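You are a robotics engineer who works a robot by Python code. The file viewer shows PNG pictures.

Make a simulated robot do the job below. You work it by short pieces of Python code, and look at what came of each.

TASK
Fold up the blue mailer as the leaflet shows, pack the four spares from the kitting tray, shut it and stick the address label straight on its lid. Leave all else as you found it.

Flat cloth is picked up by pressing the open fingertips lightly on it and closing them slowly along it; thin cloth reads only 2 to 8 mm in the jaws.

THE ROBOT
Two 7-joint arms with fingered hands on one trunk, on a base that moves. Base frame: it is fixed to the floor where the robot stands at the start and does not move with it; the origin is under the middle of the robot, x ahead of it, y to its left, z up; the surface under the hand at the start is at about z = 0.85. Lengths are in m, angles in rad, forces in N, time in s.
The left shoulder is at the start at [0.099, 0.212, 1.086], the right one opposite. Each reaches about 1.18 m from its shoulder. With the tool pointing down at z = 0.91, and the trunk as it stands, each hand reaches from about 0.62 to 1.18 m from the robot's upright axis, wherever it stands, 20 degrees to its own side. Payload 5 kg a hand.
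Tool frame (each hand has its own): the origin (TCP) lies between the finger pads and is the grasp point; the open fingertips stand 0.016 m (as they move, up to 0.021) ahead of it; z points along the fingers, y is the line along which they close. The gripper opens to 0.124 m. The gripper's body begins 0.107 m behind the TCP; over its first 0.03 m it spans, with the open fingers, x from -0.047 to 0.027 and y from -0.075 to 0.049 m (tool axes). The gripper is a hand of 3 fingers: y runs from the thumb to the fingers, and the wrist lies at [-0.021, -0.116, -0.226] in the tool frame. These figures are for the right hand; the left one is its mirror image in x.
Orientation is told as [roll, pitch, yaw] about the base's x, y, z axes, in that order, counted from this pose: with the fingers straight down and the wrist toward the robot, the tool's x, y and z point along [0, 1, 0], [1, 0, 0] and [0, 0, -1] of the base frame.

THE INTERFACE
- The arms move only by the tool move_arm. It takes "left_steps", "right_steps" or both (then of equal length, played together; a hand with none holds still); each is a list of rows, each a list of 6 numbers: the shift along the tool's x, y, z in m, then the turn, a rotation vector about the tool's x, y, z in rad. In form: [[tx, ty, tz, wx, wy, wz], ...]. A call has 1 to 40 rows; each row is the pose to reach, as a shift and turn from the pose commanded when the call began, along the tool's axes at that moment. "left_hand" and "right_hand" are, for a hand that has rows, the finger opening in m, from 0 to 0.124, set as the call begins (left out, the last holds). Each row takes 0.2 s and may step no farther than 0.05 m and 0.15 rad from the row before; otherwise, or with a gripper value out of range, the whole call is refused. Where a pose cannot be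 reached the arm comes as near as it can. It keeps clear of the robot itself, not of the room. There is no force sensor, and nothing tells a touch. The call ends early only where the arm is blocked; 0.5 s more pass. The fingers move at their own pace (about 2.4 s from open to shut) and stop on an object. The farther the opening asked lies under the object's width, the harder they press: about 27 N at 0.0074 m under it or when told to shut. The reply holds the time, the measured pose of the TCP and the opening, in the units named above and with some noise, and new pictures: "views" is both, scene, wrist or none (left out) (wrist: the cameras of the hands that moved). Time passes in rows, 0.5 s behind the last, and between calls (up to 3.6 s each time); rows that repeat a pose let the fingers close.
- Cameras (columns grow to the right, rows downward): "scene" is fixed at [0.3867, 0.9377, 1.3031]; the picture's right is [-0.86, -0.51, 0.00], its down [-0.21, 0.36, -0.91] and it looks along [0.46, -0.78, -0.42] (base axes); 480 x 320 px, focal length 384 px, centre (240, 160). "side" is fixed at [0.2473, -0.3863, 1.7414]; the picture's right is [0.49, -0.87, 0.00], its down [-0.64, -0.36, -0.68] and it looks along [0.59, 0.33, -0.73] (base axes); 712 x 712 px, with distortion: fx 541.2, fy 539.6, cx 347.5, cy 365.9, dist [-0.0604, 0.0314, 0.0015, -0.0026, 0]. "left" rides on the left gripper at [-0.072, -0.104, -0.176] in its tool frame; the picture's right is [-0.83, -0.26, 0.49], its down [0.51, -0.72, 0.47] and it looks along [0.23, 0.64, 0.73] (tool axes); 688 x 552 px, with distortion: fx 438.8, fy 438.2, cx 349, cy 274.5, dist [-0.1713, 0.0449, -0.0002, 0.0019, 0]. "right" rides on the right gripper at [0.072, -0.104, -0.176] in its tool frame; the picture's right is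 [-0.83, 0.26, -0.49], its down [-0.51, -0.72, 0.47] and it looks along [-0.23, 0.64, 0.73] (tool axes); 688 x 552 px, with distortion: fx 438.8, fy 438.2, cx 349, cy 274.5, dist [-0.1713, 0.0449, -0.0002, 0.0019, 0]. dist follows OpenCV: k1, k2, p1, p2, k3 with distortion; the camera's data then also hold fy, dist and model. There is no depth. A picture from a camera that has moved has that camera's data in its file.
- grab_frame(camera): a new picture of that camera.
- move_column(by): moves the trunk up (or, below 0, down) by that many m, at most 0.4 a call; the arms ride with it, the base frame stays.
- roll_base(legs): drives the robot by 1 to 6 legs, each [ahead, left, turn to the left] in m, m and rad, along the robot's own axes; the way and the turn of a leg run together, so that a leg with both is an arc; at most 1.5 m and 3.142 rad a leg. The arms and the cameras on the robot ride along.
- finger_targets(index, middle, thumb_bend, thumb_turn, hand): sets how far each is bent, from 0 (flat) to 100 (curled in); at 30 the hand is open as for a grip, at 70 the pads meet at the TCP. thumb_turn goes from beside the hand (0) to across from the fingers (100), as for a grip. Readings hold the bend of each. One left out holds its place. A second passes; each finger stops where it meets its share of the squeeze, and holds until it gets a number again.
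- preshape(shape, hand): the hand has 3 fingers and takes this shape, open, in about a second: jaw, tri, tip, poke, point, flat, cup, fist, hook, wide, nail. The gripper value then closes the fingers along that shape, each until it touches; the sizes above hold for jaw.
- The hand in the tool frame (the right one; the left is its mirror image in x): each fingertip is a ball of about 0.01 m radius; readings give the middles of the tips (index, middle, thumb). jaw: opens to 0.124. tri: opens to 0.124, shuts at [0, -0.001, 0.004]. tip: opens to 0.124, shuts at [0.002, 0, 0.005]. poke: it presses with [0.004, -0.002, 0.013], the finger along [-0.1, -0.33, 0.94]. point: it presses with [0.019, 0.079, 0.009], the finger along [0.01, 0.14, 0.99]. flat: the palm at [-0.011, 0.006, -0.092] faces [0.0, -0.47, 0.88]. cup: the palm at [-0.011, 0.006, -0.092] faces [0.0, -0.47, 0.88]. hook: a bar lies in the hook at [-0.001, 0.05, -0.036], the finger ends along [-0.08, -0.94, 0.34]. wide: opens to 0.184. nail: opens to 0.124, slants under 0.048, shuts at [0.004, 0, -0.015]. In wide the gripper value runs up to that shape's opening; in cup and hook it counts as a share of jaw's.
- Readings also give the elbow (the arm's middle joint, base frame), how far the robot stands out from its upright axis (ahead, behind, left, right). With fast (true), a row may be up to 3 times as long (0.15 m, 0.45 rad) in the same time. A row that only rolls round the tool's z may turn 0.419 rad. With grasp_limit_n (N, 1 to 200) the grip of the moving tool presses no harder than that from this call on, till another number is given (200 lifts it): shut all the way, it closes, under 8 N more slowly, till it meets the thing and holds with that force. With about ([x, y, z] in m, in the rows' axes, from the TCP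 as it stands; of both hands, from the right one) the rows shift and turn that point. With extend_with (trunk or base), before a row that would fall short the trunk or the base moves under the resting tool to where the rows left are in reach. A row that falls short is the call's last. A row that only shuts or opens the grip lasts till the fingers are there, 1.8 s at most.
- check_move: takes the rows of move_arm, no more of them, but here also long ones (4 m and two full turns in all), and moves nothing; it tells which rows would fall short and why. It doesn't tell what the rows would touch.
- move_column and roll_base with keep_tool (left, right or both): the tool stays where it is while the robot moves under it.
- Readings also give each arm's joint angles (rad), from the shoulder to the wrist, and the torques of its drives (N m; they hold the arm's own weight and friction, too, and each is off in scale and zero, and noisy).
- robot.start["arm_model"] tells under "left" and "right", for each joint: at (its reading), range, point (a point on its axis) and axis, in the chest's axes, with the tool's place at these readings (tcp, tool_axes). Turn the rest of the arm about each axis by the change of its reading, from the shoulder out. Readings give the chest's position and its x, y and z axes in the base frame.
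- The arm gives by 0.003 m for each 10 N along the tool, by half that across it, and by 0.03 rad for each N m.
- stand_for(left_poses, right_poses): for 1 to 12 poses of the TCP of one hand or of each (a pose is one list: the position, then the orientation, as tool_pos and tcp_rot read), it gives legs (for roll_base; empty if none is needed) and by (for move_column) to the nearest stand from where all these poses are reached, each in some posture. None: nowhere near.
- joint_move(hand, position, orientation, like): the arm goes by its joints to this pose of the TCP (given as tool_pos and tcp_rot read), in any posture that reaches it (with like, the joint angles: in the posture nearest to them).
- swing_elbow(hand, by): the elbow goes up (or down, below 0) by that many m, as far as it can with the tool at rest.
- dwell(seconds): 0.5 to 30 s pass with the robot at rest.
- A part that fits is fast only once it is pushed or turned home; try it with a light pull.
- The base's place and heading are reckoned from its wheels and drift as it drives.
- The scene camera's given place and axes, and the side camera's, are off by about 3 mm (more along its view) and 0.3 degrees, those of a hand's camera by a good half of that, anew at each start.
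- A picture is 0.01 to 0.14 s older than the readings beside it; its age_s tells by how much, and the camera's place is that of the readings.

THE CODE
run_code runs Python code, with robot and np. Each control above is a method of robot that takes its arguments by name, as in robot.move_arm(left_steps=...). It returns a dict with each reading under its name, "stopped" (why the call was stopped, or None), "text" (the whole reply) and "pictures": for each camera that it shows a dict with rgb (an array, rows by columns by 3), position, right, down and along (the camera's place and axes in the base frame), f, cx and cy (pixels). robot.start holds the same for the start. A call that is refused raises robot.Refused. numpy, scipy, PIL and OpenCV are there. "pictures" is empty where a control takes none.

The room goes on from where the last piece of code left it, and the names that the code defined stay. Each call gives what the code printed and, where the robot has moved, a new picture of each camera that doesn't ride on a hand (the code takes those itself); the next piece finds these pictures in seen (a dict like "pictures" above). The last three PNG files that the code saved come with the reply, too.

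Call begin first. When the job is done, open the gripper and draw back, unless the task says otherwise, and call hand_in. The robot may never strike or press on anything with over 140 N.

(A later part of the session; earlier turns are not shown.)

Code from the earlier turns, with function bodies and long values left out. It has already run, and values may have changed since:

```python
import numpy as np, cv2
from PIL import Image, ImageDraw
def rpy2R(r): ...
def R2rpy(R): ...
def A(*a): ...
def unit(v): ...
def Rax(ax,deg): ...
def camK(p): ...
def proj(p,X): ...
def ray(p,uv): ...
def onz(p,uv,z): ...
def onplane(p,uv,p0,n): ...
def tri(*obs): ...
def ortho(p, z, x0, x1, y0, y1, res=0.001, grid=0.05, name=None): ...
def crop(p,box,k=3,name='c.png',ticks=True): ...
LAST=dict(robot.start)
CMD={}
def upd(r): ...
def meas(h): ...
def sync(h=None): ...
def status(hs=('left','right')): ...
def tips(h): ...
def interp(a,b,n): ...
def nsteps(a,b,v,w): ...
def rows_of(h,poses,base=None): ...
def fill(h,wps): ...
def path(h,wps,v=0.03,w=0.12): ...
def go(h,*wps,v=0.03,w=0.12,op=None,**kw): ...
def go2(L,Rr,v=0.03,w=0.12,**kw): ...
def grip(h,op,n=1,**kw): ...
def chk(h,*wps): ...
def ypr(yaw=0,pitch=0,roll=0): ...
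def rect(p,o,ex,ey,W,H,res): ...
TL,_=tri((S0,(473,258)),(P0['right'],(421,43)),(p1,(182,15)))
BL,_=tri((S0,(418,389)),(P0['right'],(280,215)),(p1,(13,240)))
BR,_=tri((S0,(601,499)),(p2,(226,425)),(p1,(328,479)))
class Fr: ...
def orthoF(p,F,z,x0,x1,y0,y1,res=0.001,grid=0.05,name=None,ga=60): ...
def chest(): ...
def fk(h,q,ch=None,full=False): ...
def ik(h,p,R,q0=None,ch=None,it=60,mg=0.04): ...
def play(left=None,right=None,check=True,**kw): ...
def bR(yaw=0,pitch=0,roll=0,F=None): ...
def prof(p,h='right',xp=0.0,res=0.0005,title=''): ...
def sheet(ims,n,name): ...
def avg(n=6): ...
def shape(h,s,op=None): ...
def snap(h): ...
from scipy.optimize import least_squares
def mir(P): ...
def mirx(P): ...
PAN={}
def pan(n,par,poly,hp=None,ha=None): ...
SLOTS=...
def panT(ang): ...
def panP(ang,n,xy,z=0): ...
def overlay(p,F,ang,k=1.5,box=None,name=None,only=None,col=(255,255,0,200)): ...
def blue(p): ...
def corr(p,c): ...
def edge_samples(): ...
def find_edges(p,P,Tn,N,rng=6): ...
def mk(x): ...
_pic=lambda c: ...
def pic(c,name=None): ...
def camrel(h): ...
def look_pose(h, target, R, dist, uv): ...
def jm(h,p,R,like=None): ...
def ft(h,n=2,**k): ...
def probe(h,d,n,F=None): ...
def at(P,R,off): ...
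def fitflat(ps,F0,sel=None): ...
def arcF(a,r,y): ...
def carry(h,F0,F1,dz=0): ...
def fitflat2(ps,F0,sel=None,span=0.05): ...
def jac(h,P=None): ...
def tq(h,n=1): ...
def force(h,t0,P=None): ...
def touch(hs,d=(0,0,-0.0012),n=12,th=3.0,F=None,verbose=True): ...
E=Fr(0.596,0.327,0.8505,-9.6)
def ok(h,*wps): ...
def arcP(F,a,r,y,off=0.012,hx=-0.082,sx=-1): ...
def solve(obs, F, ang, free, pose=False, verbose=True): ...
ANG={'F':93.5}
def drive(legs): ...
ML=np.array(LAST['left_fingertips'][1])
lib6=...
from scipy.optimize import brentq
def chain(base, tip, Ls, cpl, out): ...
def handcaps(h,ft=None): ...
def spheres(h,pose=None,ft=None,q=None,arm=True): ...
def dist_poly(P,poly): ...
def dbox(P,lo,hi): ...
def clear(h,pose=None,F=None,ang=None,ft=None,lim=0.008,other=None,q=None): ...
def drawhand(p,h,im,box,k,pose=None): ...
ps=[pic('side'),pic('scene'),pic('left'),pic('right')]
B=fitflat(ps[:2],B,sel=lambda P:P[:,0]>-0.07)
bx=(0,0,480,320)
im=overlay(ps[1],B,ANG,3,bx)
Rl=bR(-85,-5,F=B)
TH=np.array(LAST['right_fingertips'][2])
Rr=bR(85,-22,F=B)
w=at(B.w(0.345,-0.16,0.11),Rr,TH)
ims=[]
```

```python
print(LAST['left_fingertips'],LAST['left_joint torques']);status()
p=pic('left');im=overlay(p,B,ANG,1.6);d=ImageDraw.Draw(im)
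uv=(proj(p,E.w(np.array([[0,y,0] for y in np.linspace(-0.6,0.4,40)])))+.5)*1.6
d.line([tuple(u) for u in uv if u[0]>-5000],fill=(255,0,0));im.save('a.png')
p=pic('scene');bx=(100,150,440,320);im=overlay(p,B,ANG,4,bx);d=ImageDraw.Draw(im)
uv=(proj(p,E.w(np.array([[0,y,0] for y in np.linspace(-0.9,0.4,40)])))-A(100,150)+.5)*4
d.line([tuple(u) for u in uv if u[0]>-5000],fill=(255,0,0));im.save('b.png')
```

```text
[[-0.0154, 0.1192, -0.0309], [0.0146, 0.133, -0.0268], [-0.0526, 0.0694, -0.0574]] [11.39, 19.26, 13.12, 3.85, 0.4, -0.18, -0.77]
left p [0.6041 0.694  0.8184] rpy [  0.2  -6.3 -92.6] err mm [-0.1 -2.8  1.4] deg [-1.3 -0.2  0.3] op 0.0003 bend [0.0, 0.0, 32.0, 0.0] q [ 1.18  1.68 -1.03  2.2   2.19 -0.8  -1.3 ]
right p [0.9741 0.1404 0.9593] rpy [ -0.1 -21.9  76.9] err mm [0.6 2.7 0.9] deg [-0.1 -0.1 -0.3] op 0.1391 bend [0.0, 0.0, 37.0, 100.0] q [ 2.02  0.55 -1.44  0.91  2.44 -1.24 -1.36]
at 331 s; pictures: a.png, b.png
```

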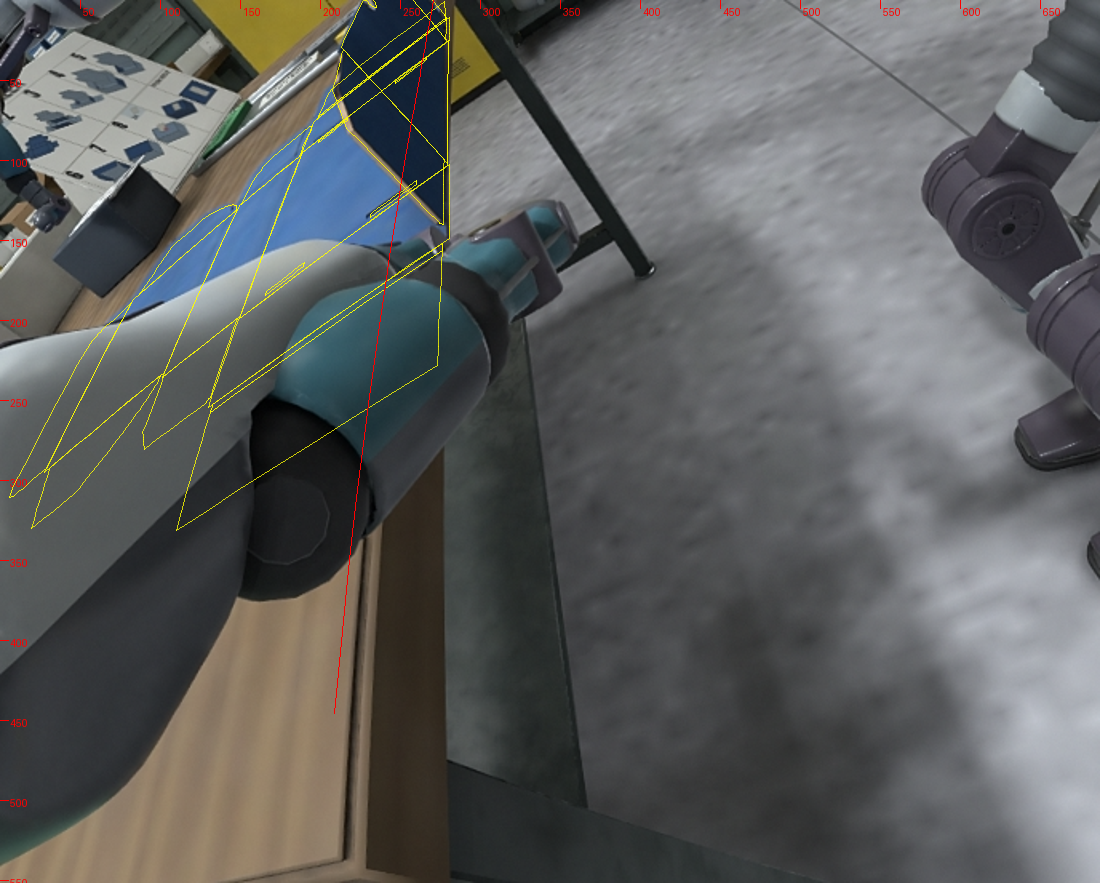

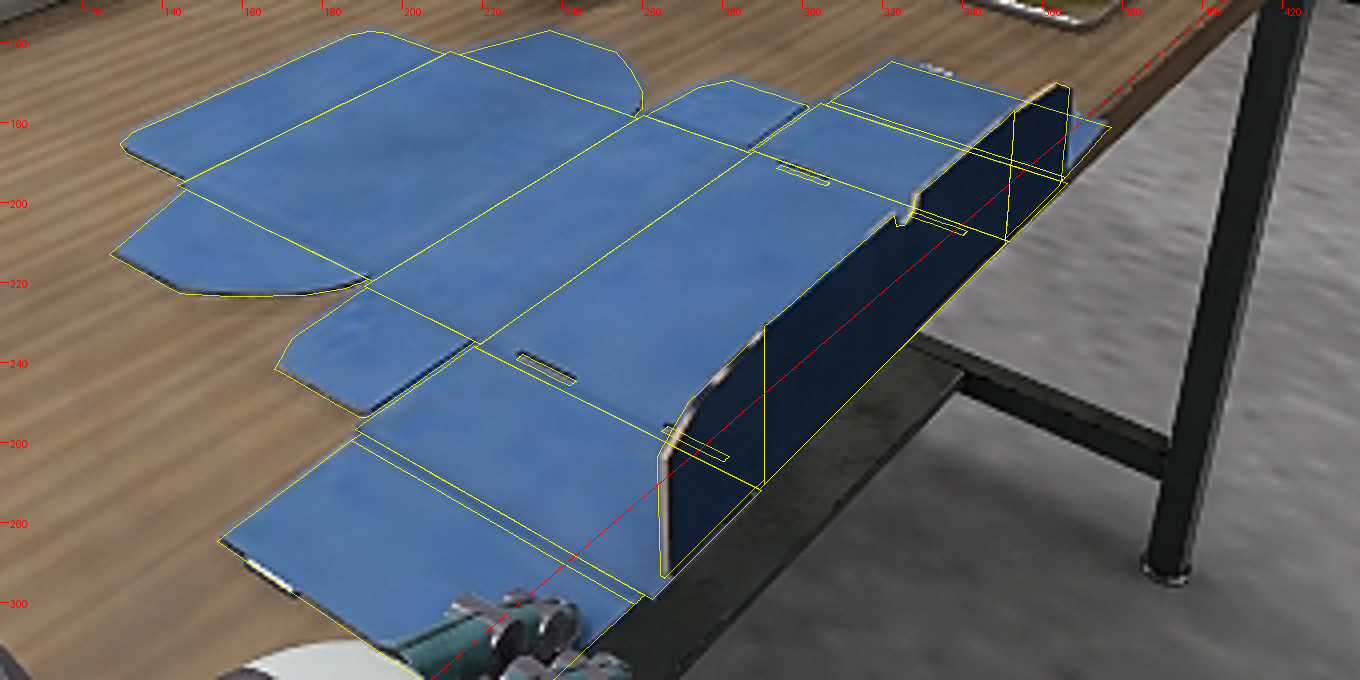

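```python
E=Fr(*E.w(-0.009,0,0),-9.6)
R8=bR(0,8,F=B)
go('left',CMD['left'][0]+A(0,0,0.10),(B.w(0.06,0.27,0.12),R8))
go('right',(B.w(0.2,-0.2,0.16),bR(50,-10,F=B)),(B.w(0.06,-0.27,0.12),R8))
shape('left','nail',0.046);shape('right','nail',0.046)
B=fitflat([pic('side'),pic('scene')],B,sel=lambda P:P[:,0]>-0.07);print(E.l(B.o))
NI={h:np.array(LAST[h+'_fingertips'][0])+A(0,-0.0062,0.0127) for h in ('left','right')};print(NI)
go2([at(B.w(0.092,0.255,0.05),R8,NI['left']),at(B.w(0.092,0.255,0.003),R8,NI['left'])],[at(B.w(0.092,-0.255,0.05),R8,NI['right']),at(B.w(0.092,-0.255,0.003),R8,NI['right'])],v=0.02)
touch(['left','right'],F=B,verbose=False)
d=B.R@A(-0.015,0,0)
go2([CMD['left'][0]+d],[CMD['right'][0]+d],v=0.005,quiet=True)
B1=Fr(*E.w(0.031,E.l(B.o)[1],0),-9.6)
go2([carry('left',B,B1)],[carry('right',B,B1)],v=0.005)
d=B.R@A(0.006,0,0.0)
go2([CMD['left'][0]+d,CMD['left'][0]+d+A(0,0,0.12)],[CMD['right'][0]+d,CMD['right'][0]+d+A(0,0,0.12)])
B=fitflat2([pic('side'),pic('scene')],B1,sel=lambda P:P[:,0]>-0.07,span=0.012); print(E.l(B.o))
```

```text
left p [0.7397 0.5654 0.9685] rpy [-0.2  7.7 -8.1] err mm [ 0.6 -1.1 -2. ] deg [-0.2 -0.3 -0.2] op 0.0003 bend [0.0, 0.0, 32.0, 0.0] q [ 1.54  1.1  -0.81  2.3   1.07 -1.67  1.05]
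right p [0.6646 0.0329 0.9716] rpy [-0.3  7.8 -8.1] err mm [-0.4  1.3  1.1] deg [-0.4 -0.1 -0.2] op 0.1391 bend [0.0, 0.0, 37.0, 100.0] q [ 2.55  1.21 -1.96  2.2   1.27 -1.2   1.  ]
Fr(0.6423,0.3081,0.8505,-7.90) in T [-130.1   -5.7    0. ] n 114 rms 0.28
[ 0.0578 -0.0109  0.    ]
{'left': array([-0.0032,  0.0269, -0.0007]), 'right': array([ 0.004 ,  0.0281, -0.0031])}
left p [0.743  0.5535 0.8545] rpy [ 0.1  8.1 -7.9] err mm [ 0.6 -1.4 -2.1] deg [ 0.1  0.1 -0. ] op 0.0459 bend [65.0, 93.0, 45.0, 100.0] q [ 1.37  1.08 -0.91  2.27  0.85 -1.52  1.08]
right p [0.6695 0.0448 0.8564] rpy [ 0.1  8.2 -8. ] err mm [-0.4  2.   2.1] deg [ 0.1  0.2 -0.1] op 0.0483 bend [65.0, 93.0, 46.0, 100.0] q [ 2.38  1.16 -2.06  2.18  1.03 -1.04  1.14]
left touch tips [[100.6, 254.7, 7.9], [69.9, 271.4, 54.9], [34.5, 255.1, 19.8]]
right touch tips [[97.7, -254.3, 10.4], [67.7, -270.4, 55.7], [33.1, -254.5, 20.0]]
left p [0.7092 0.5563 0.8488] rpy [-0.1  7.7 -9.3] err mm [ 0.7 -2.5 -0.6] deg [-0.2 -0.3  0.3] op 0.0457 bend [65.0, 93.0, 45.0, 100.0] q [ 1.32  1.13 -0.9   2.35  0.84 -1.5   1.1 ]
right p [0.6209 0.0493 0.8502] rpy [-0.2  7.6 -9.4] err mm [0.2 0.2 3.1] deg [-0.2 -0.3  0.2] op 0.046 bend [65.0, 93.0, 46.0, 100.0] q [ 2.34  1.24 -2.05  2.31  0.95 -1.1   1.22]
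left p [0.7148 0.5593 0.9683] rpy [-0.2  8.1 -9.4] err mm [ 0.4  1.4 -1.1] deg [-0.1  0.2  0.2] op 0.0464 bend [65.0, 93.0, 45.0, 100.0] q [ 1.53  1.11 -0.8   2.35  1.08 -1.68  1.07]
right p [0.6283 0.0507 0.9662] rpy [-0.3  7.9 -9.6] err mm [ 1.6  2.5 -0.9] deg [-0.3 -0.  -0. ] op 0.0451 bend [65.0, 93.0, 46.0, 100.0] q [ 2.55  1.24 -1.96  2.31  1.23 -1.24  1.1 ]
Fr(0.6143,0.3139,0.8505,-9.71) in T [-158.7   -5.5    0. ] n 116 rms 0.28
[ 0.0293 -0.0099  0.    ]
at 359 s; pictures: scene, side
```

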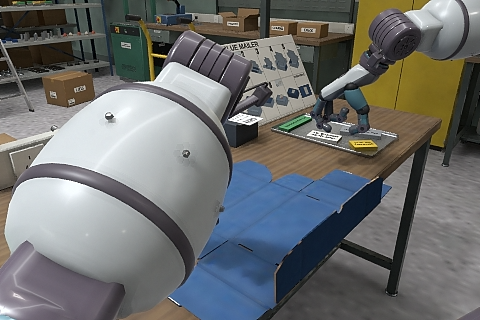

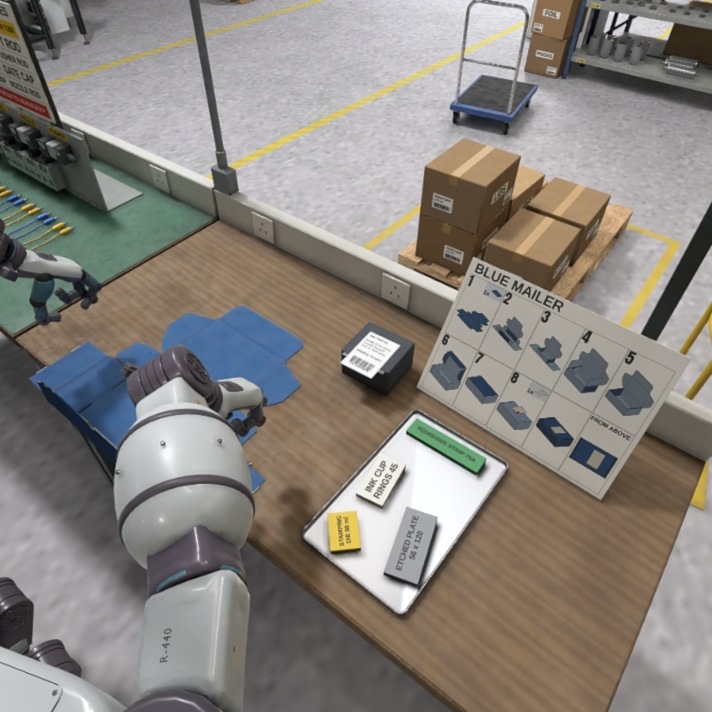

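```python
Rl=bR(-85,-5,F=B);Rr=bR(85,-22,F=B)
shape('left','flat')
go('right',(B.w(0.15,-0.22,0.16),bR(50,-10,F=B)),quiet=True)
ft('right',n=3,index=0,middle=0);upd(robot.dwell(seconds=1))
TH=np.array(LAST['right_fingertips'][2]);ML=np.array(LAST['left_fingertips'][1])
go('right',at(B.w(0.345,-0.17,0.10),Rr,TH))
go('left',at(B.w(-0.064,0.255,0.10),Rl,ML),at(B.w(-0.064,0.255,0.018),Rl,ML))
ims=[]
for dz in (0.012,0.005):
    go('left',CMD['left'][0]+A(0,0,-dz),v=0.002,quiet=True);print((B.l(tips('left'))*1000).round(1).tolist())
    ims.append(overlay(pic('scene'),B,ANG,2.5,(80,60,440,320)))
sheet(ims,2,'a.png')
```

```text
right [[0.0159, 0.1178, -0.0298], [-0.0152, 0.1092, -0.0109], [0.0027, -0.0338, -0.0161]] [0.0, 13.0, 37.0, 100.0]
right p [0.9379 0.125  0.9471] rpy [  0.  -22.2  75.2] err mm [ 0.1  1.4 -1.1] deg [ 0.2 -0.  -0.1] op 0.1384 bend [0.0, 0.0, 36.0, 100.0] q [ 2.    0.67 -1.48  1.09  2.47 -1.14 -1.33]
left p [0.59   0.7051 0.8298] rpy [  0.   -5.  -94.4] err mm [-0.  -0.4 -3.7] deg [ 0.  -0.   0.3] op 0.1189 bend [0.0, 0.0, 71.0, 0.0] q [ 1.2   1.71 -1.04  2.22  2.19 -0.84 -1.31]
[[-95.0, 264.4, 10.9], [-63.1, 254.2, 7.6], [-134.4, 313.5, 33.2]]
[[-94.8, 263.5, 7.8], [-62.8, 254.3, 3.2], [-134.1, 312.7, 30.1]]
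at 377 s; pictures: scene, side, a.png
```

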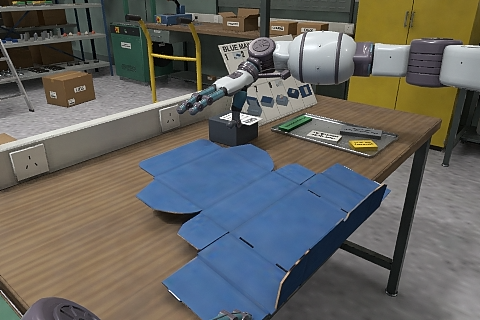

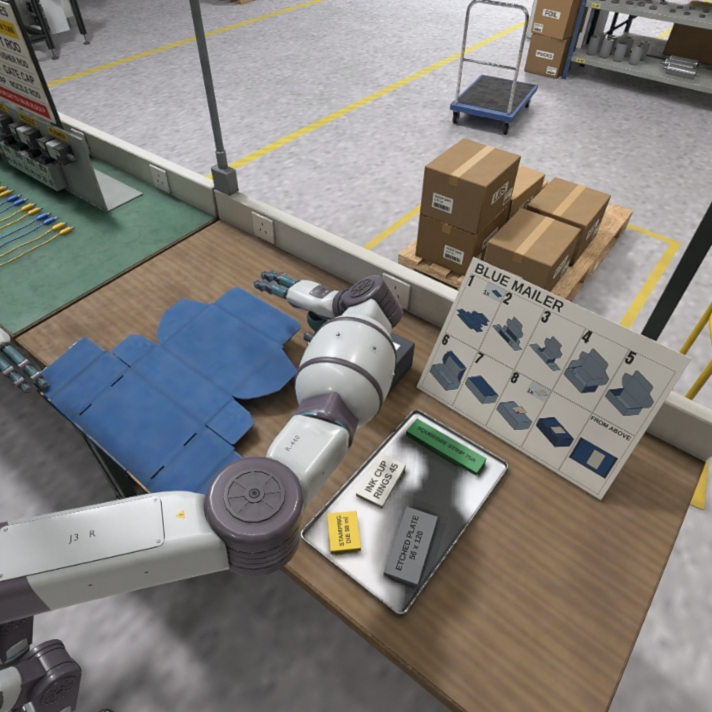

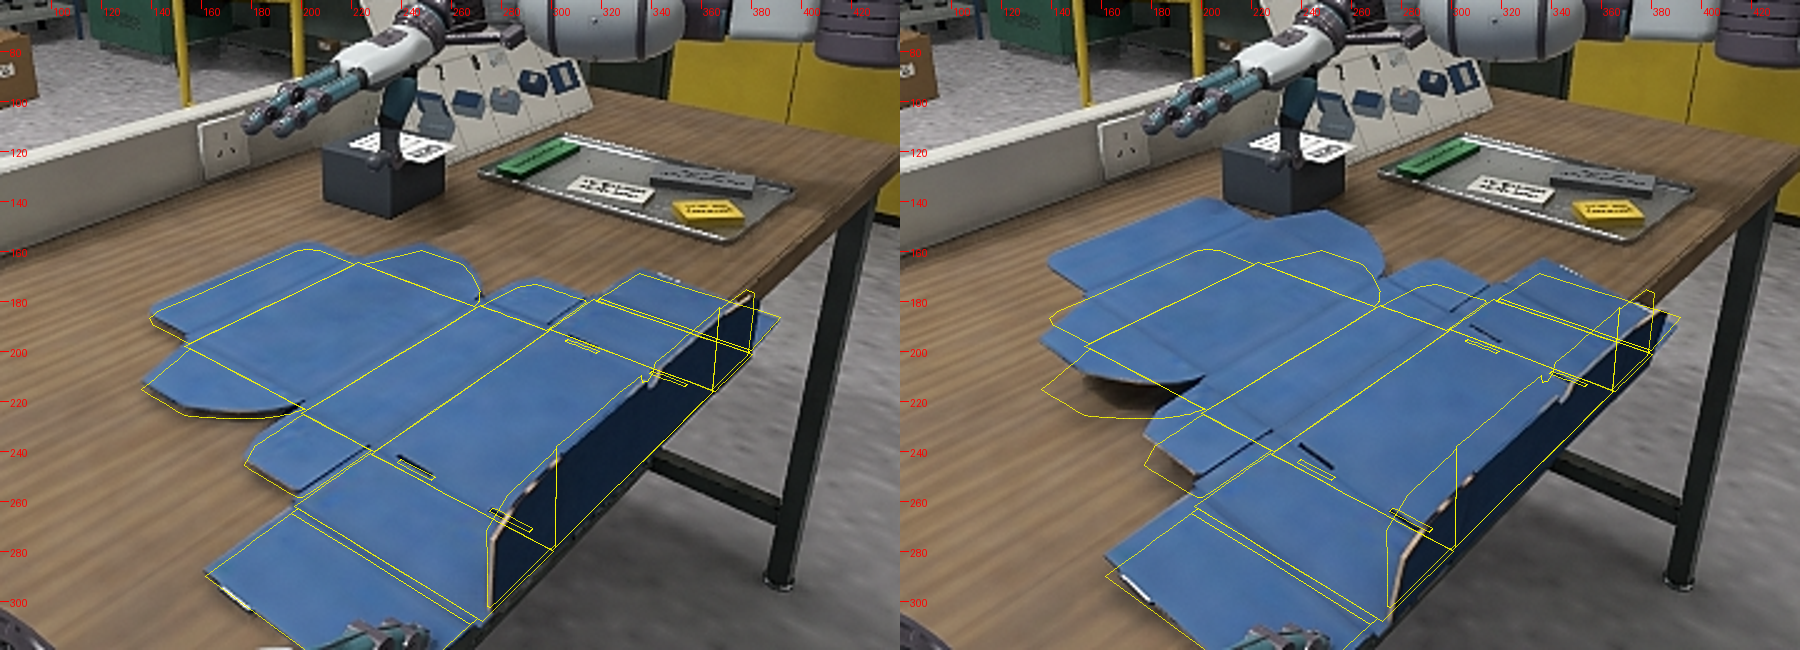

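```python
ps=[pic('side'),pic('scene'),pic('left'),pic('right')]
for a,b in (((292,334),(220,146.5)),((215,301),(154,176.5)),((181,298),(136.5,195))):
    X,e=tri((ps[0],a),(ps[1],b));print(B.l(X),e)
sheet([crop(ps[0],(140,260,340,420),4,None),crop(ps[1],(120,100,320,260),4,None)],2,'a.png');Image.fromarray(ps[3]['rgb']).save('b.png')
```

```text
[ 0.3445 -0.1187  0.0597] [0.0115, 0.0115]
[0.3259 0.1113 0.0566] [0.0023, 0.0023]
[0.2849 0.1873 0.0551] [0.0005, 0.0005]
at 377 s; pictures: a.png, b.png
```

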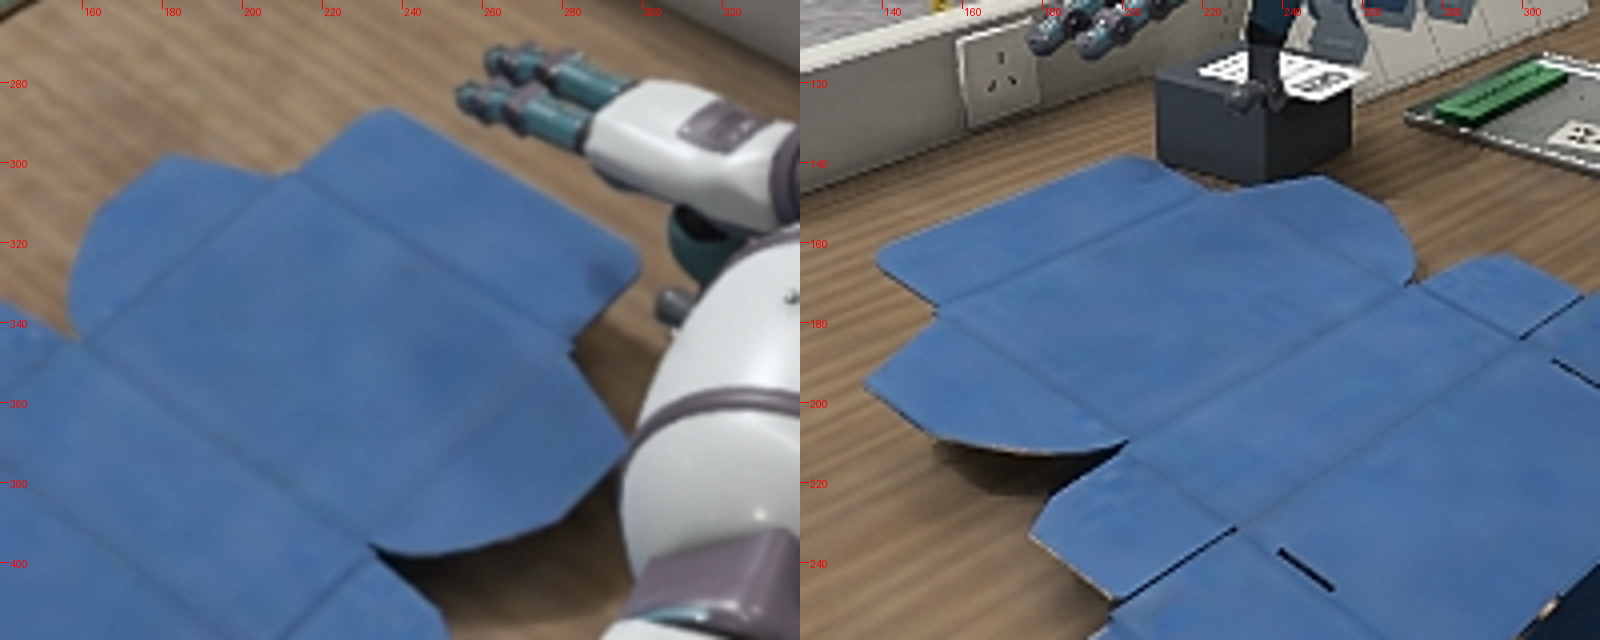

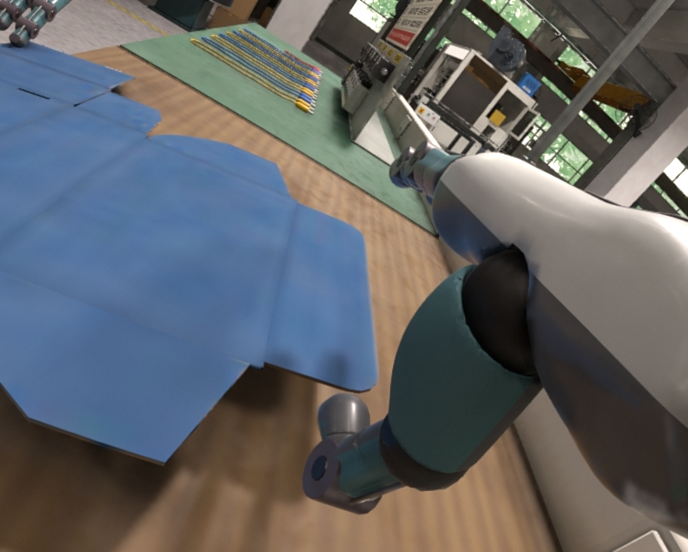

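```python
print(tri((ps[0],(282,346)),(ps[3],(264,364)))[0]-B.o, B.l(tri((ps[0],(282,346)),(ps[3],(264,364)))[0]))
w1=at(B.w(0.343,-0.14,0.036),Rr,TH);w2=at(B.w(0.343,-0.102,0.036),Rr,TH);w3=at(B.w(0.343,-0.102,0.06),Rr,TH)
for w in (w1,w2): print(clear('right',w,lim=0.03))
go('right',at(B.w(0.343,-0.14,0.08),Rr,TH),w1,w2,w3,v=0.01)
a=Image.fromarray(pic('right')['rgb'])
go('left',CMD['left'][0]+A(0,0,0.025),v=0.004,quiet=True)
go('left',at(B.w(-0.04,0.26,0.06),Rl,ML),at(B.w(0.03,0.25,0.06),Rl,ML),at(B.w(0.03,0.10,0.05),Rl,ML))
b=Image.fromarray(pic('right')['rgb']);sheet([a,b],2,'a.png')
```

```text
[ 0.2906 -0.1714  0.0624] [ 0.3153 -0.1199  0.0624]
table:t2 25,t3 26 | disp:t1 27,t1b 29,flange 29
table:t2 25,t3 26
right p [0.9488 0.1916 0.9098] rpy [  0.  -22.2  75.2] err mm [1.5 0.7 1.6] deg [ 0.2 -0.  -0.1] op 0.1384 bend [0.0, 0.0, 36.0, 100.0] q [ 1.95  0.6  -1.47  1.12  2.42 -1.04 -1.31]
left p [0.6576 0.5354 0.863 ] rpy [ -0.1  -4.8 -94.5] err mm [ 1.1 -1.5 -2.5] deg [0.3 0.1 0.2] op 0.1189 bend [0.0, 0.0, 71.0, 0.0] q [ 1.37  1.27 -0.96  2.2   1.79 -1.01 -0.71]
at 386 s; pictures: scene, side, a.png
```

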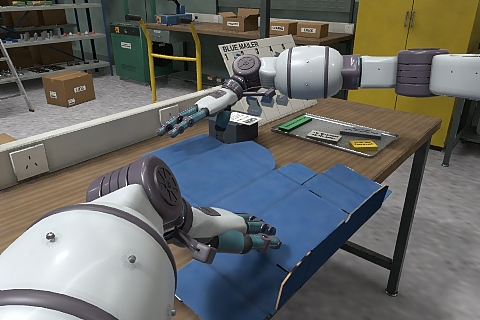

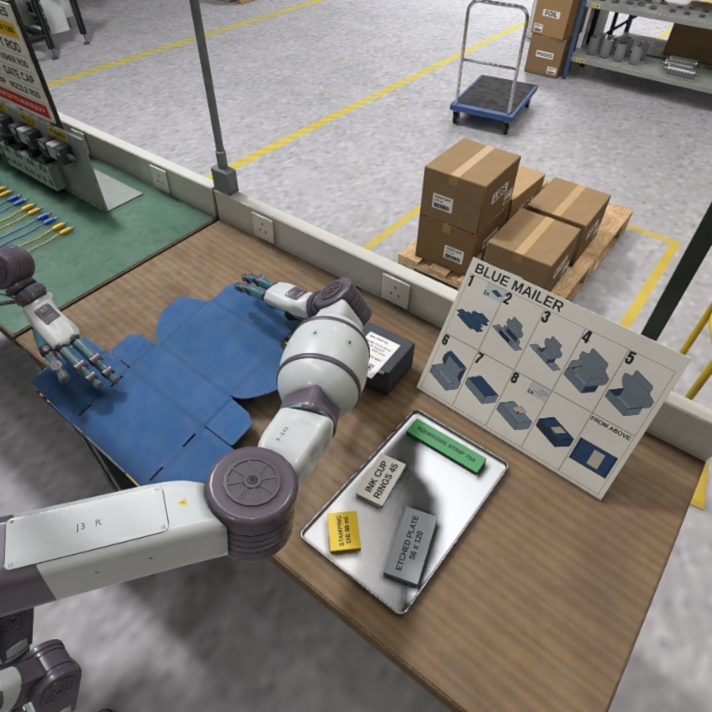

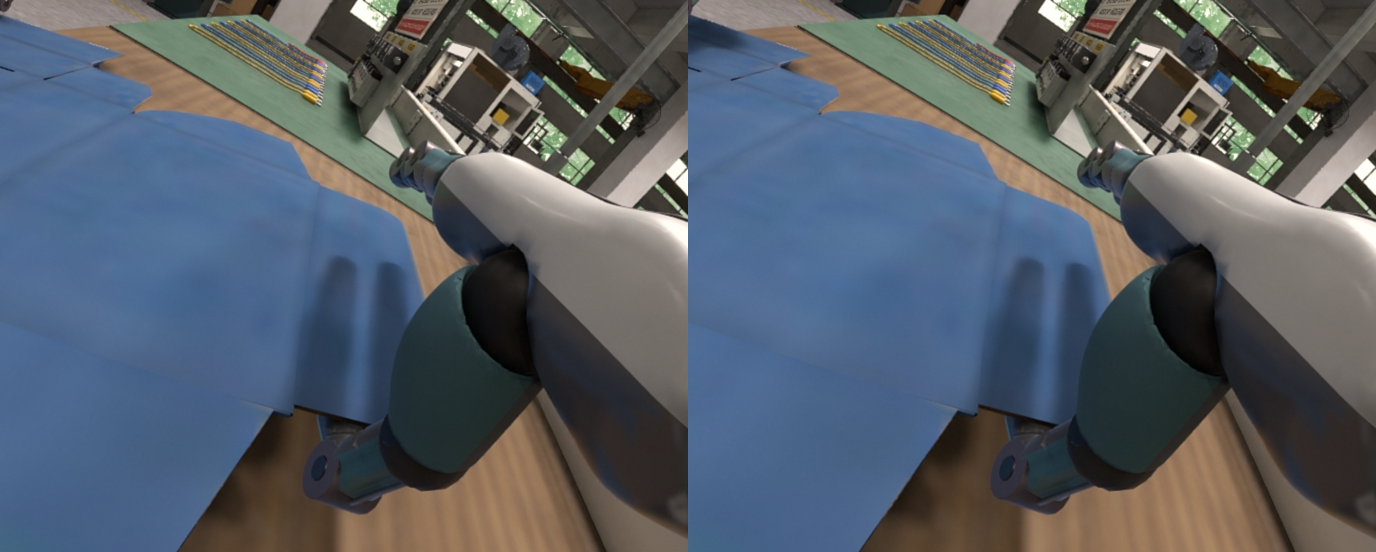

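```python
go('left',at(B.w(0.03,0.10,0.030),Rl,ML),at(B.w(0.03,0.10,0.014),Rl,ML),v=0.004)
touch(['left'],d=(0,0,-0.002),th=9,F=B,n=8)
print(LAST['left_fingertips'])
ps=[pic('side'),pic('scene'),pic('left'),pic('right')]
B=fitflat(ps[:2],B,sel=lambda P:abs(P[:,0])<0.08);print(E.l(B.o))
sheet([overlay(ps[0],B,dict(ANG,K=14,D=3),2.5,(0,260,360,540)),overlay(ps[1],B,dict(ANG,K=14,D=3),2.5,(80,40,440,320))],2,'a.png')
```

```text
left p [0.6569 0.536  0.8289] rpy [  0.3  -5.6 -94.3] err mm [ 0.4 -0.9 -0.6] deg [-0.6 -0.2  0.4] op 0.1189 bend [0.0, 0.0, 71.0, 0.0] q [ 1.33  1.26 -1.    2.18  1.77 -0.95 -0.76]
left cmd [  3.9 227.  -25. ] lag -0.2 f 0.5 | 
left cmd [  3.9 227.  -27. ] lag 0.5 f 1.9 | 
left cmd [  3.9 227.  -29. ] lag 0.5 f 2.1 | 
left cmd [  3.9 227.  -31. ] lag 1.1 f 4.7 | 
left cmd [  3.9 227.  -33. ] lag 2.6 f 6.5 | 
left cmd [  3.9 227.  -35. ] lag 2.9 f 9.7 | 
left touch tips [[-1.3, 108.2, 13.3], [31.4, 97.8, 9.6], [-41.1, 157.8, 33.7]]
[[-0.016, 0.1192, -0.0306], [0.0155, 0.1321, -0.0249], [-0.0507, 0.0691, -0.0579]]
Fr(0.6118,0.3137,0.8505,-9.80) in T [-161.2   -6.2    0. ] n 28 rms 0.14
[ 0.0268 -0.0105  0.    ]
at 393 s; pictures: scene, side, a.png
```

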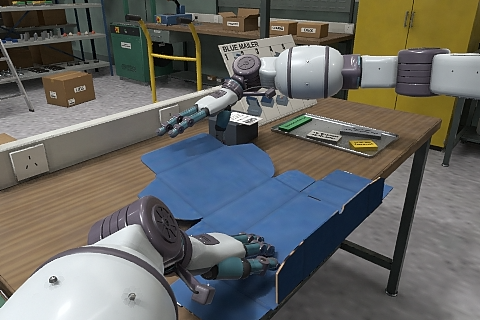

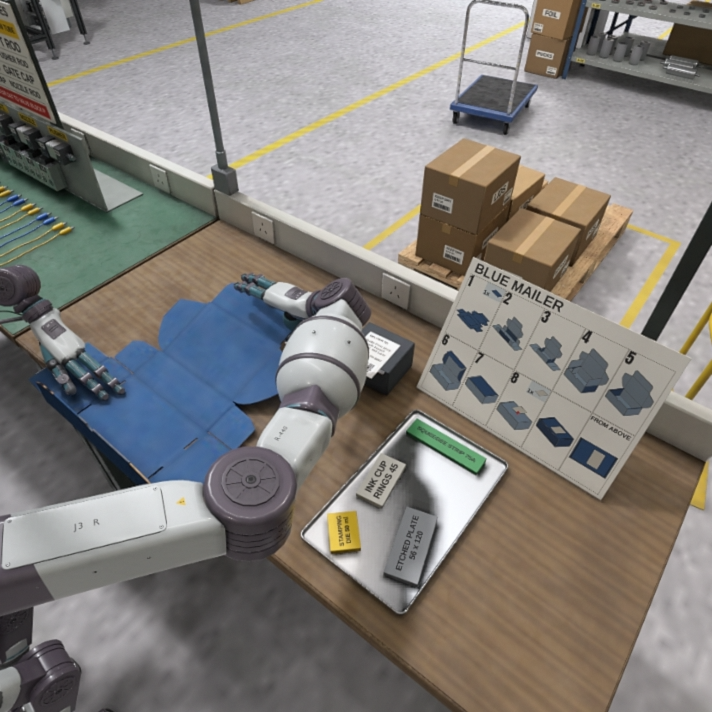

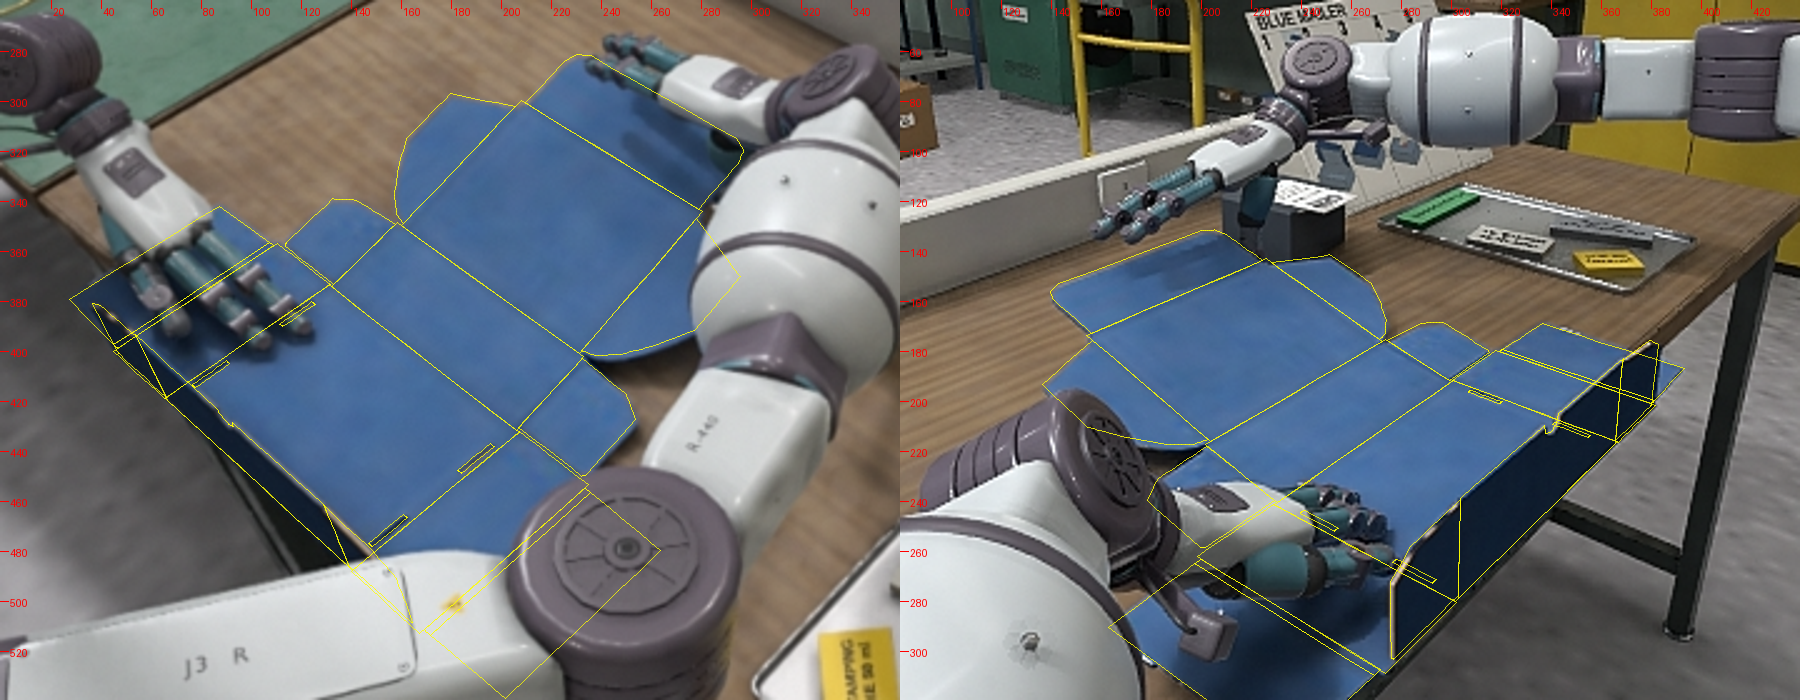

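```python
def lidang(K): return dict(ANG,K=K,D=min(31,0.7*K-7),U=min(4,K*0.08))
def stub(K,y=-0.102): 
    P=panP(lidang(K),'U',(0.346,y),-0.0125);return at(B.w(P),Rr,TH)
print(B.l(CMD['right'][0]+Rr@TH),panP(lidang(14),'U',(0.346,-0.102),-0.0125))
for K in (30,50,70,90,100,110,115):
    print(K,'R',clear('right',stub(K),B,lidang(K),other=spheres('left')),'  L',clear('left',None,B,lidang(K),lim=0.012))
play(right=[stub(K) for K in np.arange(15,70.1,1.5)])
ps=[pic('side'),pic('scene'),pic('left'),pic('right')]
sheet([overlay(ps[0],B,lidang(70),2.5,(0,200,360,540)),overlay(ps[1],B,lidang(70),2.5,(80,0,440,320))],2,'a.png');overlay(ps[3],B,lidang(70),1.2,name='b.png')
```

```text
[ 0.3456 -0.1009  0.06  ] [ 0.3395 -0.102   0.063 ]
30 R U:t2 6,t3 -1   L table:i3 3,m2 11,m3 -0 | base:i3 1,m2 9,m3 -2 | SL:i3 12,m2 11,m3 12
50 R U:i3 5,t2 6,t3 -1   L table:i3 3,m2 11,m3 -0 | base:i3 1,m2 9,m3 -2 | SL:i3 12,m2 11,m3 12
70 R U:t2 6,t3 -1   L table:i3 3,m2 11,m3 -0 | base:i3 1,m2 9,m3 -2 | SL:i3 12,m2 11,m3 12
90 R U:t2 6,t3 -1   L table:i3 3,m2 11,m3 -0 | base:i3 1,m2 9,m3 -2 | SL:i3 12,m2 11,m3 12
100 R U:t2 6,t3 -1   L table:i3 3,m2 11,m3 -0 | base:i3 1,m2 9,m3 -2 | SL:i3 12,m2 11,m3 12
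110 R U:t2 7,t3 -1   L table:i3 3,m2 11,m3 -0 | base:i3 1,m2 9,m3 -2 | SL:i3 12,m2 11,m3 12
115 R U:t2 7,t3 -0   L table:i3 3,m2 11,m3 -0 | base:i3 1,m2 9,m3 -2 | SL:i3 12,m2 11,m3 12
right p [0.6941 0.2337 1.1088] rpy [ -0.1 -22.1  75.3] err mm [-1.   0.4  0. ] deg [ 0.1 -0.1  0. ] op 0.1382 bend [0.0, 0.0, 36.0, 100.0] q [ 2.25  1.04 -1.5   1.98  2.34 -0.86 -0.76]
at 401 s; pictures: scene, side, a.png, b.png
```

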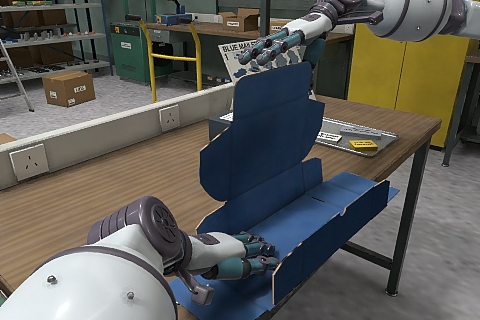

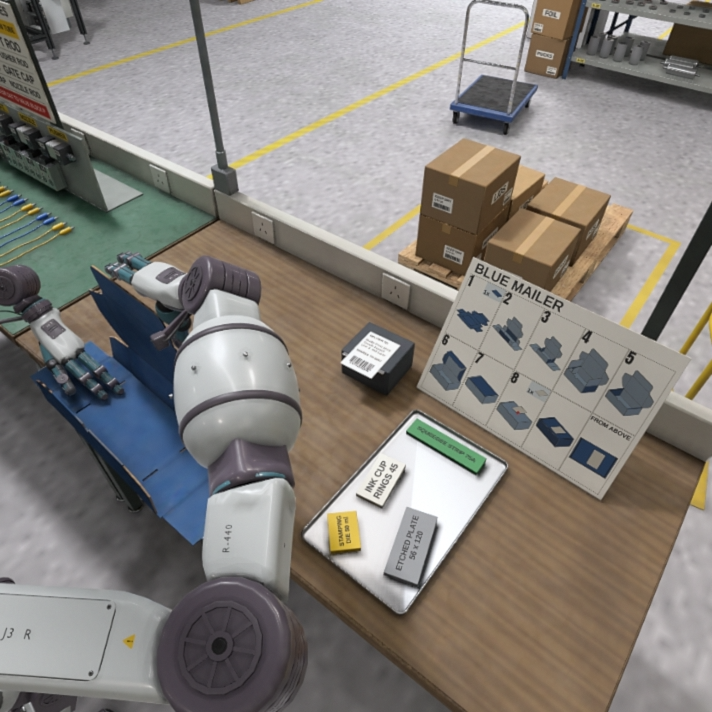

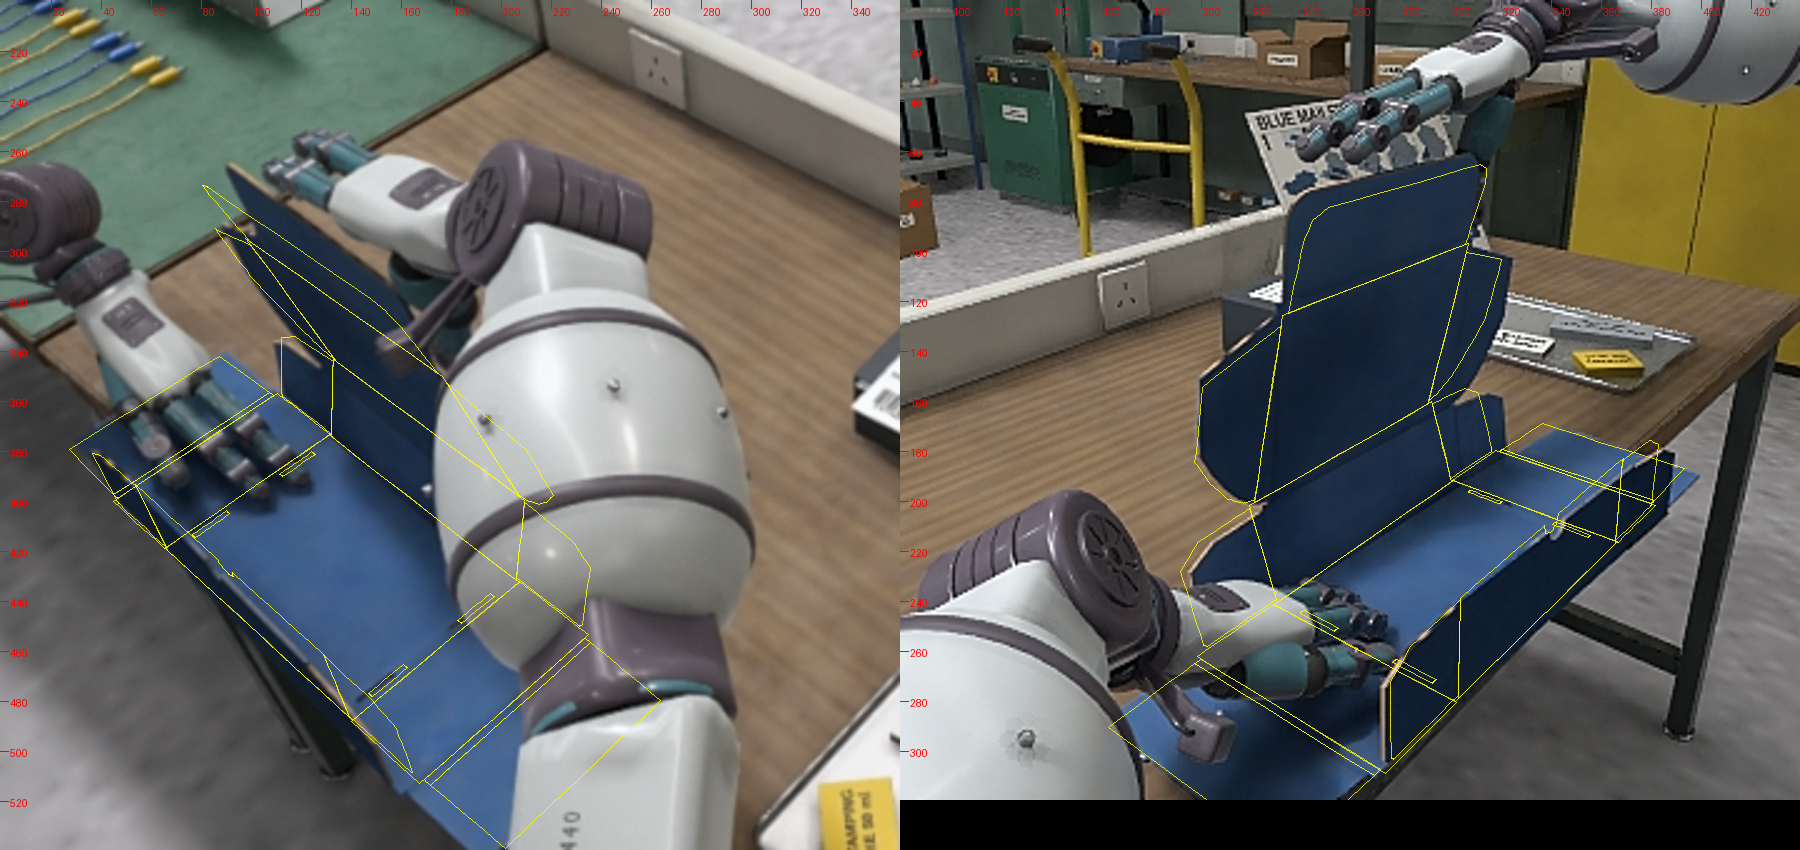

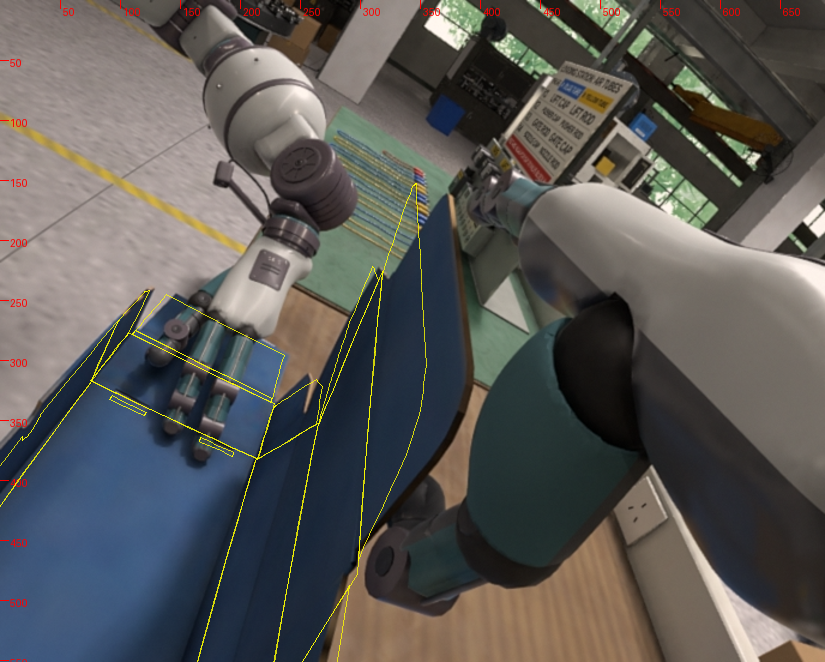

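```python
lib7=r'''
def _samples(step=0.008):
    S=[]
    for k,(n,q) in enumerate(PAN.items()):
        P=q['poly'];polys=[(P,False)]+([(s,True) for s in SLOTS] if n=='base' else [])
        for P,slot in polys:
          for i in range(len(P)):
            a,b=P[i],P[(i+1)%len(P)];L=np.linalg.norm(b-a)
            if L<0.009: continue
            t=(b-a)/L;hinge=False
            for n2,q2 in PAN.items():
                if not slot and q2['hp'] is not None and (n2==n or q2['par']==n):
                    if np.linalg.norm(np.cross(a-q2['hp'],q2['ha']))<1e-4 and abs(t@q2['ha'])>0.999: hinge=n2
            if hinge and hinge!=n: continue
            m=max(1,int(L/step))
            for s in (np.arange(m)+.5)/m: S.append((k,a+(b-a)*s,t,bool(hinge)))
    return [np.array(x) for x in zip(*S)]
SK,SP,ST,SH=_samples();PN=list(PAN)
def worldS(F,ang,idx=None):
    Tm=panT(ang);Rs=np.array([Tm[n][0] for n in PN]);ts=np.array([Tm[n][1] for n in PN])
    k,P,t=(SK,SP,ST) if idx is None else (SK[idx],SP[idx],ST[idx])
    return F.w(np.einsum('nij,nj->ni',Rs[k],P-A(0,0,0.0008))+ts[k]),np.einsum('nij,nj->ni',Rs[k],t)@F.R.T
def visible(p,F,ang,W,sph):
    c=np.array(p['position']);v=np.ones(len(W),bool);Tm=panT(ang);cl=F.l(c);Wl=F.l(W)
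    for k,n in enumerate(PN):
        R,t=Tm[n];a=(cl-t)@R;b=(Wl-t)@R;s=a[2]/(a[2]-b[:,2]+1e-12);X=a+(b-a)*s[:,None];X[:,2]=-0.001
        far=(1-s)*np.linalg.norm(b-a,axis=1)>0.004
        v&=~((s>0)&far&(SK!=k)&(dist_poly(X,PAN[n]['poly'])<0.0005-0.001))
    P,r=sph;d=W-c;L=np.linalg.norm(d,axis=1);d=d/L[:,None];keep=np.linalg.norm(P-c,axis=1)>r+0.012;P=P[keep];r=r[keep]
    t=d@(P-c).T;dd=np.sqrt(np.maximum(((P-c)**2).sum(1)-t**2,0))
    v&=~((dd<r+0.003)&(t>0)&(t<L[:,None])).any(1)
    return v
def allsph():
    P=[];r=[]
    for h in ('left','right'):
        _,a,b=spheres(h);pt=fk(h,LAST[h+'_joint angles'],full=True)[3]
        u=np.linspace(pt[1],pt[3],20);P+=[a,u];r+=[b,np.full(20,0.065)]
    return np.concatenate(P),np.concatenate(r)
def pics(cs=('side','scene','left','right')):
    s=allsph();o=[]
    for c in cs:
        p=pic(c);p['sph']=s;o.append(p)
    return o
def fitbox(ps,F,ang,free,pose=True,rngs=(0.012,0.008,0.005,0.003,0.002),verbose=True,skip=()):
    x0=np.r_[[ang.get(n,0.) for n in free],0,0,0];x=x0.copy()
    def mk(x):
        a=dict(ang);a.update(zip(free,map(float,x)))
        return (Fr(*F.w(x[-3]/1000,x[-2]/1000,0),F.yaw+x[-1]) if pose else F),a
    ims=[cv2.GaussianBlur(np.sqrt(p['rgb'].astype(np.float32)+4),(0,0),0.7) for p in ps]
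    for rg in rngs:
        G,a=mk(x);W,Tn=worldS(G,a);obs=[]
        for p,im in zip(ps,ims):
            uv=proj(p,W);H,Wd=im.shape[:2]
            v=visible(p,G,a,W,p['sph'])&(uv[:,0]>8)&(uv[:,0]<Wd-8)&(uv[:,1]>8)&(uv[:,1]<H-8)
            v&=~np.array([(SH[i] and abs(a.get(PN[SK[i]],0))<25) or PN[SK[i]] in skip for i in range(len(SK))])
            i=np.where(v)[0]
            if len(i)==0: obs.append((i,None,None,None));continue
            ut=proj(p,W[i]+Tn[i]*0.001)-uv[i];ut/=np.linalg.norm(ut,axis=1,keepdims=True)+1e-9;n=np.c_[ut[:,1],-ut[:,0]]
            sc=p['f']/np.linalg.norm(W[i]-p['position'],axis=1);R_=np.maximum(rg*sc,2.5)
            s=np.linspace(-1,1,41)[None,:]*R_[:,None];pr=0
            for k in (-1.5,0,1.5):
                X=(uv[i]+k*ut)[:,None,:]+s[...,None]*n[:,None,:]
                pr=pr+(cv2.remap(im,(X+0.8*n[:,None,:])[...,0].astype(np.float32),(X+0.8*n[:,None,:])[...,1].astype(np.float32),cv2.INTER_LINEAR)-cv2.remap(im,(X-0.8*n[:,None,:])[...,0].astype(np.float32),(X-0.8*n[:,None,:])[...,1].astype(np.float32),cv2.INTER_LINEAR))/3
            g=np.minimum(np.linalg.norm(pr,axis=-1),1.2)+0.1*np.linalg.norm(pr,axis=-1)
            j=(g*np.exp(-0.7*np.linspace(-1,1,41)**2)).argmax(1);ar=np.arange(len(i));ok=(g[ar,j]>0.45)&(j>0)&(j<40)
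            obs.append((i[ok],(uv[i]+s[ar,j][:,None]*n)[ok],n[ok],1000/sc[ok]))
        def res(x):
            G,a=mk(x);W,_=worldS(G,a)
            return np.concatenate([((proj(p,W[i])-uv)*n).sum(1)*k for p,(i,uv,n,k) in zip(ps,obs) if len(i)]+[(x-x0)*0.05])
        s=least_squares(res,x,loss='cauchy',f_scale=max(1.0,rg*250));x=s.x
    G,a=mk(x)
    if verbose: print(G,'E',(E.l(G.o)[:2]*1000).round(1),{n:round(a[n],1) for n in free},'n',[len(o[0]) for o in obs],'med mm',np.median(abs(s.fun)).round(2))
    return G,a
def ov(p,F,ang,k=1.5,box=None):
    box=box or (0,0,p['rgb'].shape[1],p['rgb'].shape[0])
    im=crop(p,box,k,None);d=ImageDraw.Draw(im,'RGBA');W,Tn=worldS(F,ang);v=visible(p,F,ang,W,p['sph'])
    a=(proj(p,W[v]-Tn[v]*0.002)-A(*box[:2])+.5)*k;b=(proj(p,W[v]+Tn[v]*0.002)-A(*box[:2])+.5)*k
    for u,w in zip(a,b):
        if u[0]>-5000 and w[0]>-5000: d.line([tuple(u),tuple(w)],fill=(255,255,0,230))
    return im
def bright(p,g=0.65):
    q=dict(p);q['rgb']=(255*(p['rgb']/255.)**g).astype(np.uint8);return q
def show(ps,F,ang,name='a.png',g=0.75):
    ims=[]
    for p in ps:
        p=bright(p,g)
        if p['hand'] in('side','scene'):
            c=proj(p,F.w(0.03,0,0.08));H,W=p['rgb'].shape[:2];w,h=(344,276) if p['hand']=='side' else (275,221)
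            x0=int(np.clip(c[0]-w/2,0,W-w));y0=int(np.clip(c[1]-h/2,0,H-h));ims.append(ov(p,F,ang,825.6/w,(x0,y0,x0+w,y0+h)).resize((825,662)))
        else: ims.append(ov(p,F,ang,1.2))
    sheet(ims,2,name)
'''
open('lib7.py','w').write(lib7); exec(lib7)
ps=pics()
G,a=fitbox(ps,Fr(*B.w(-0.004,0,0),B.yaw-2.5),dict(ANG,K=72,D=25,U=-10),['F','K','D','U','eKL','eKR','wL','wR'])
show(ps,G,a)
```

```text
Fr(0.6066,0.3175,0.8505,-12.31) E [21.1 -7.6] {'F': 92.6, 'K': 79.8, 'D': 14.4, 'U': -1.7, 'eKL': 2.8, 'eKR': 0.9, 'wL': 1.0, 'wR': 0.3} n [269, 334, 193, 201] med mm 0.41
at 401 s; pictures: a.png
```

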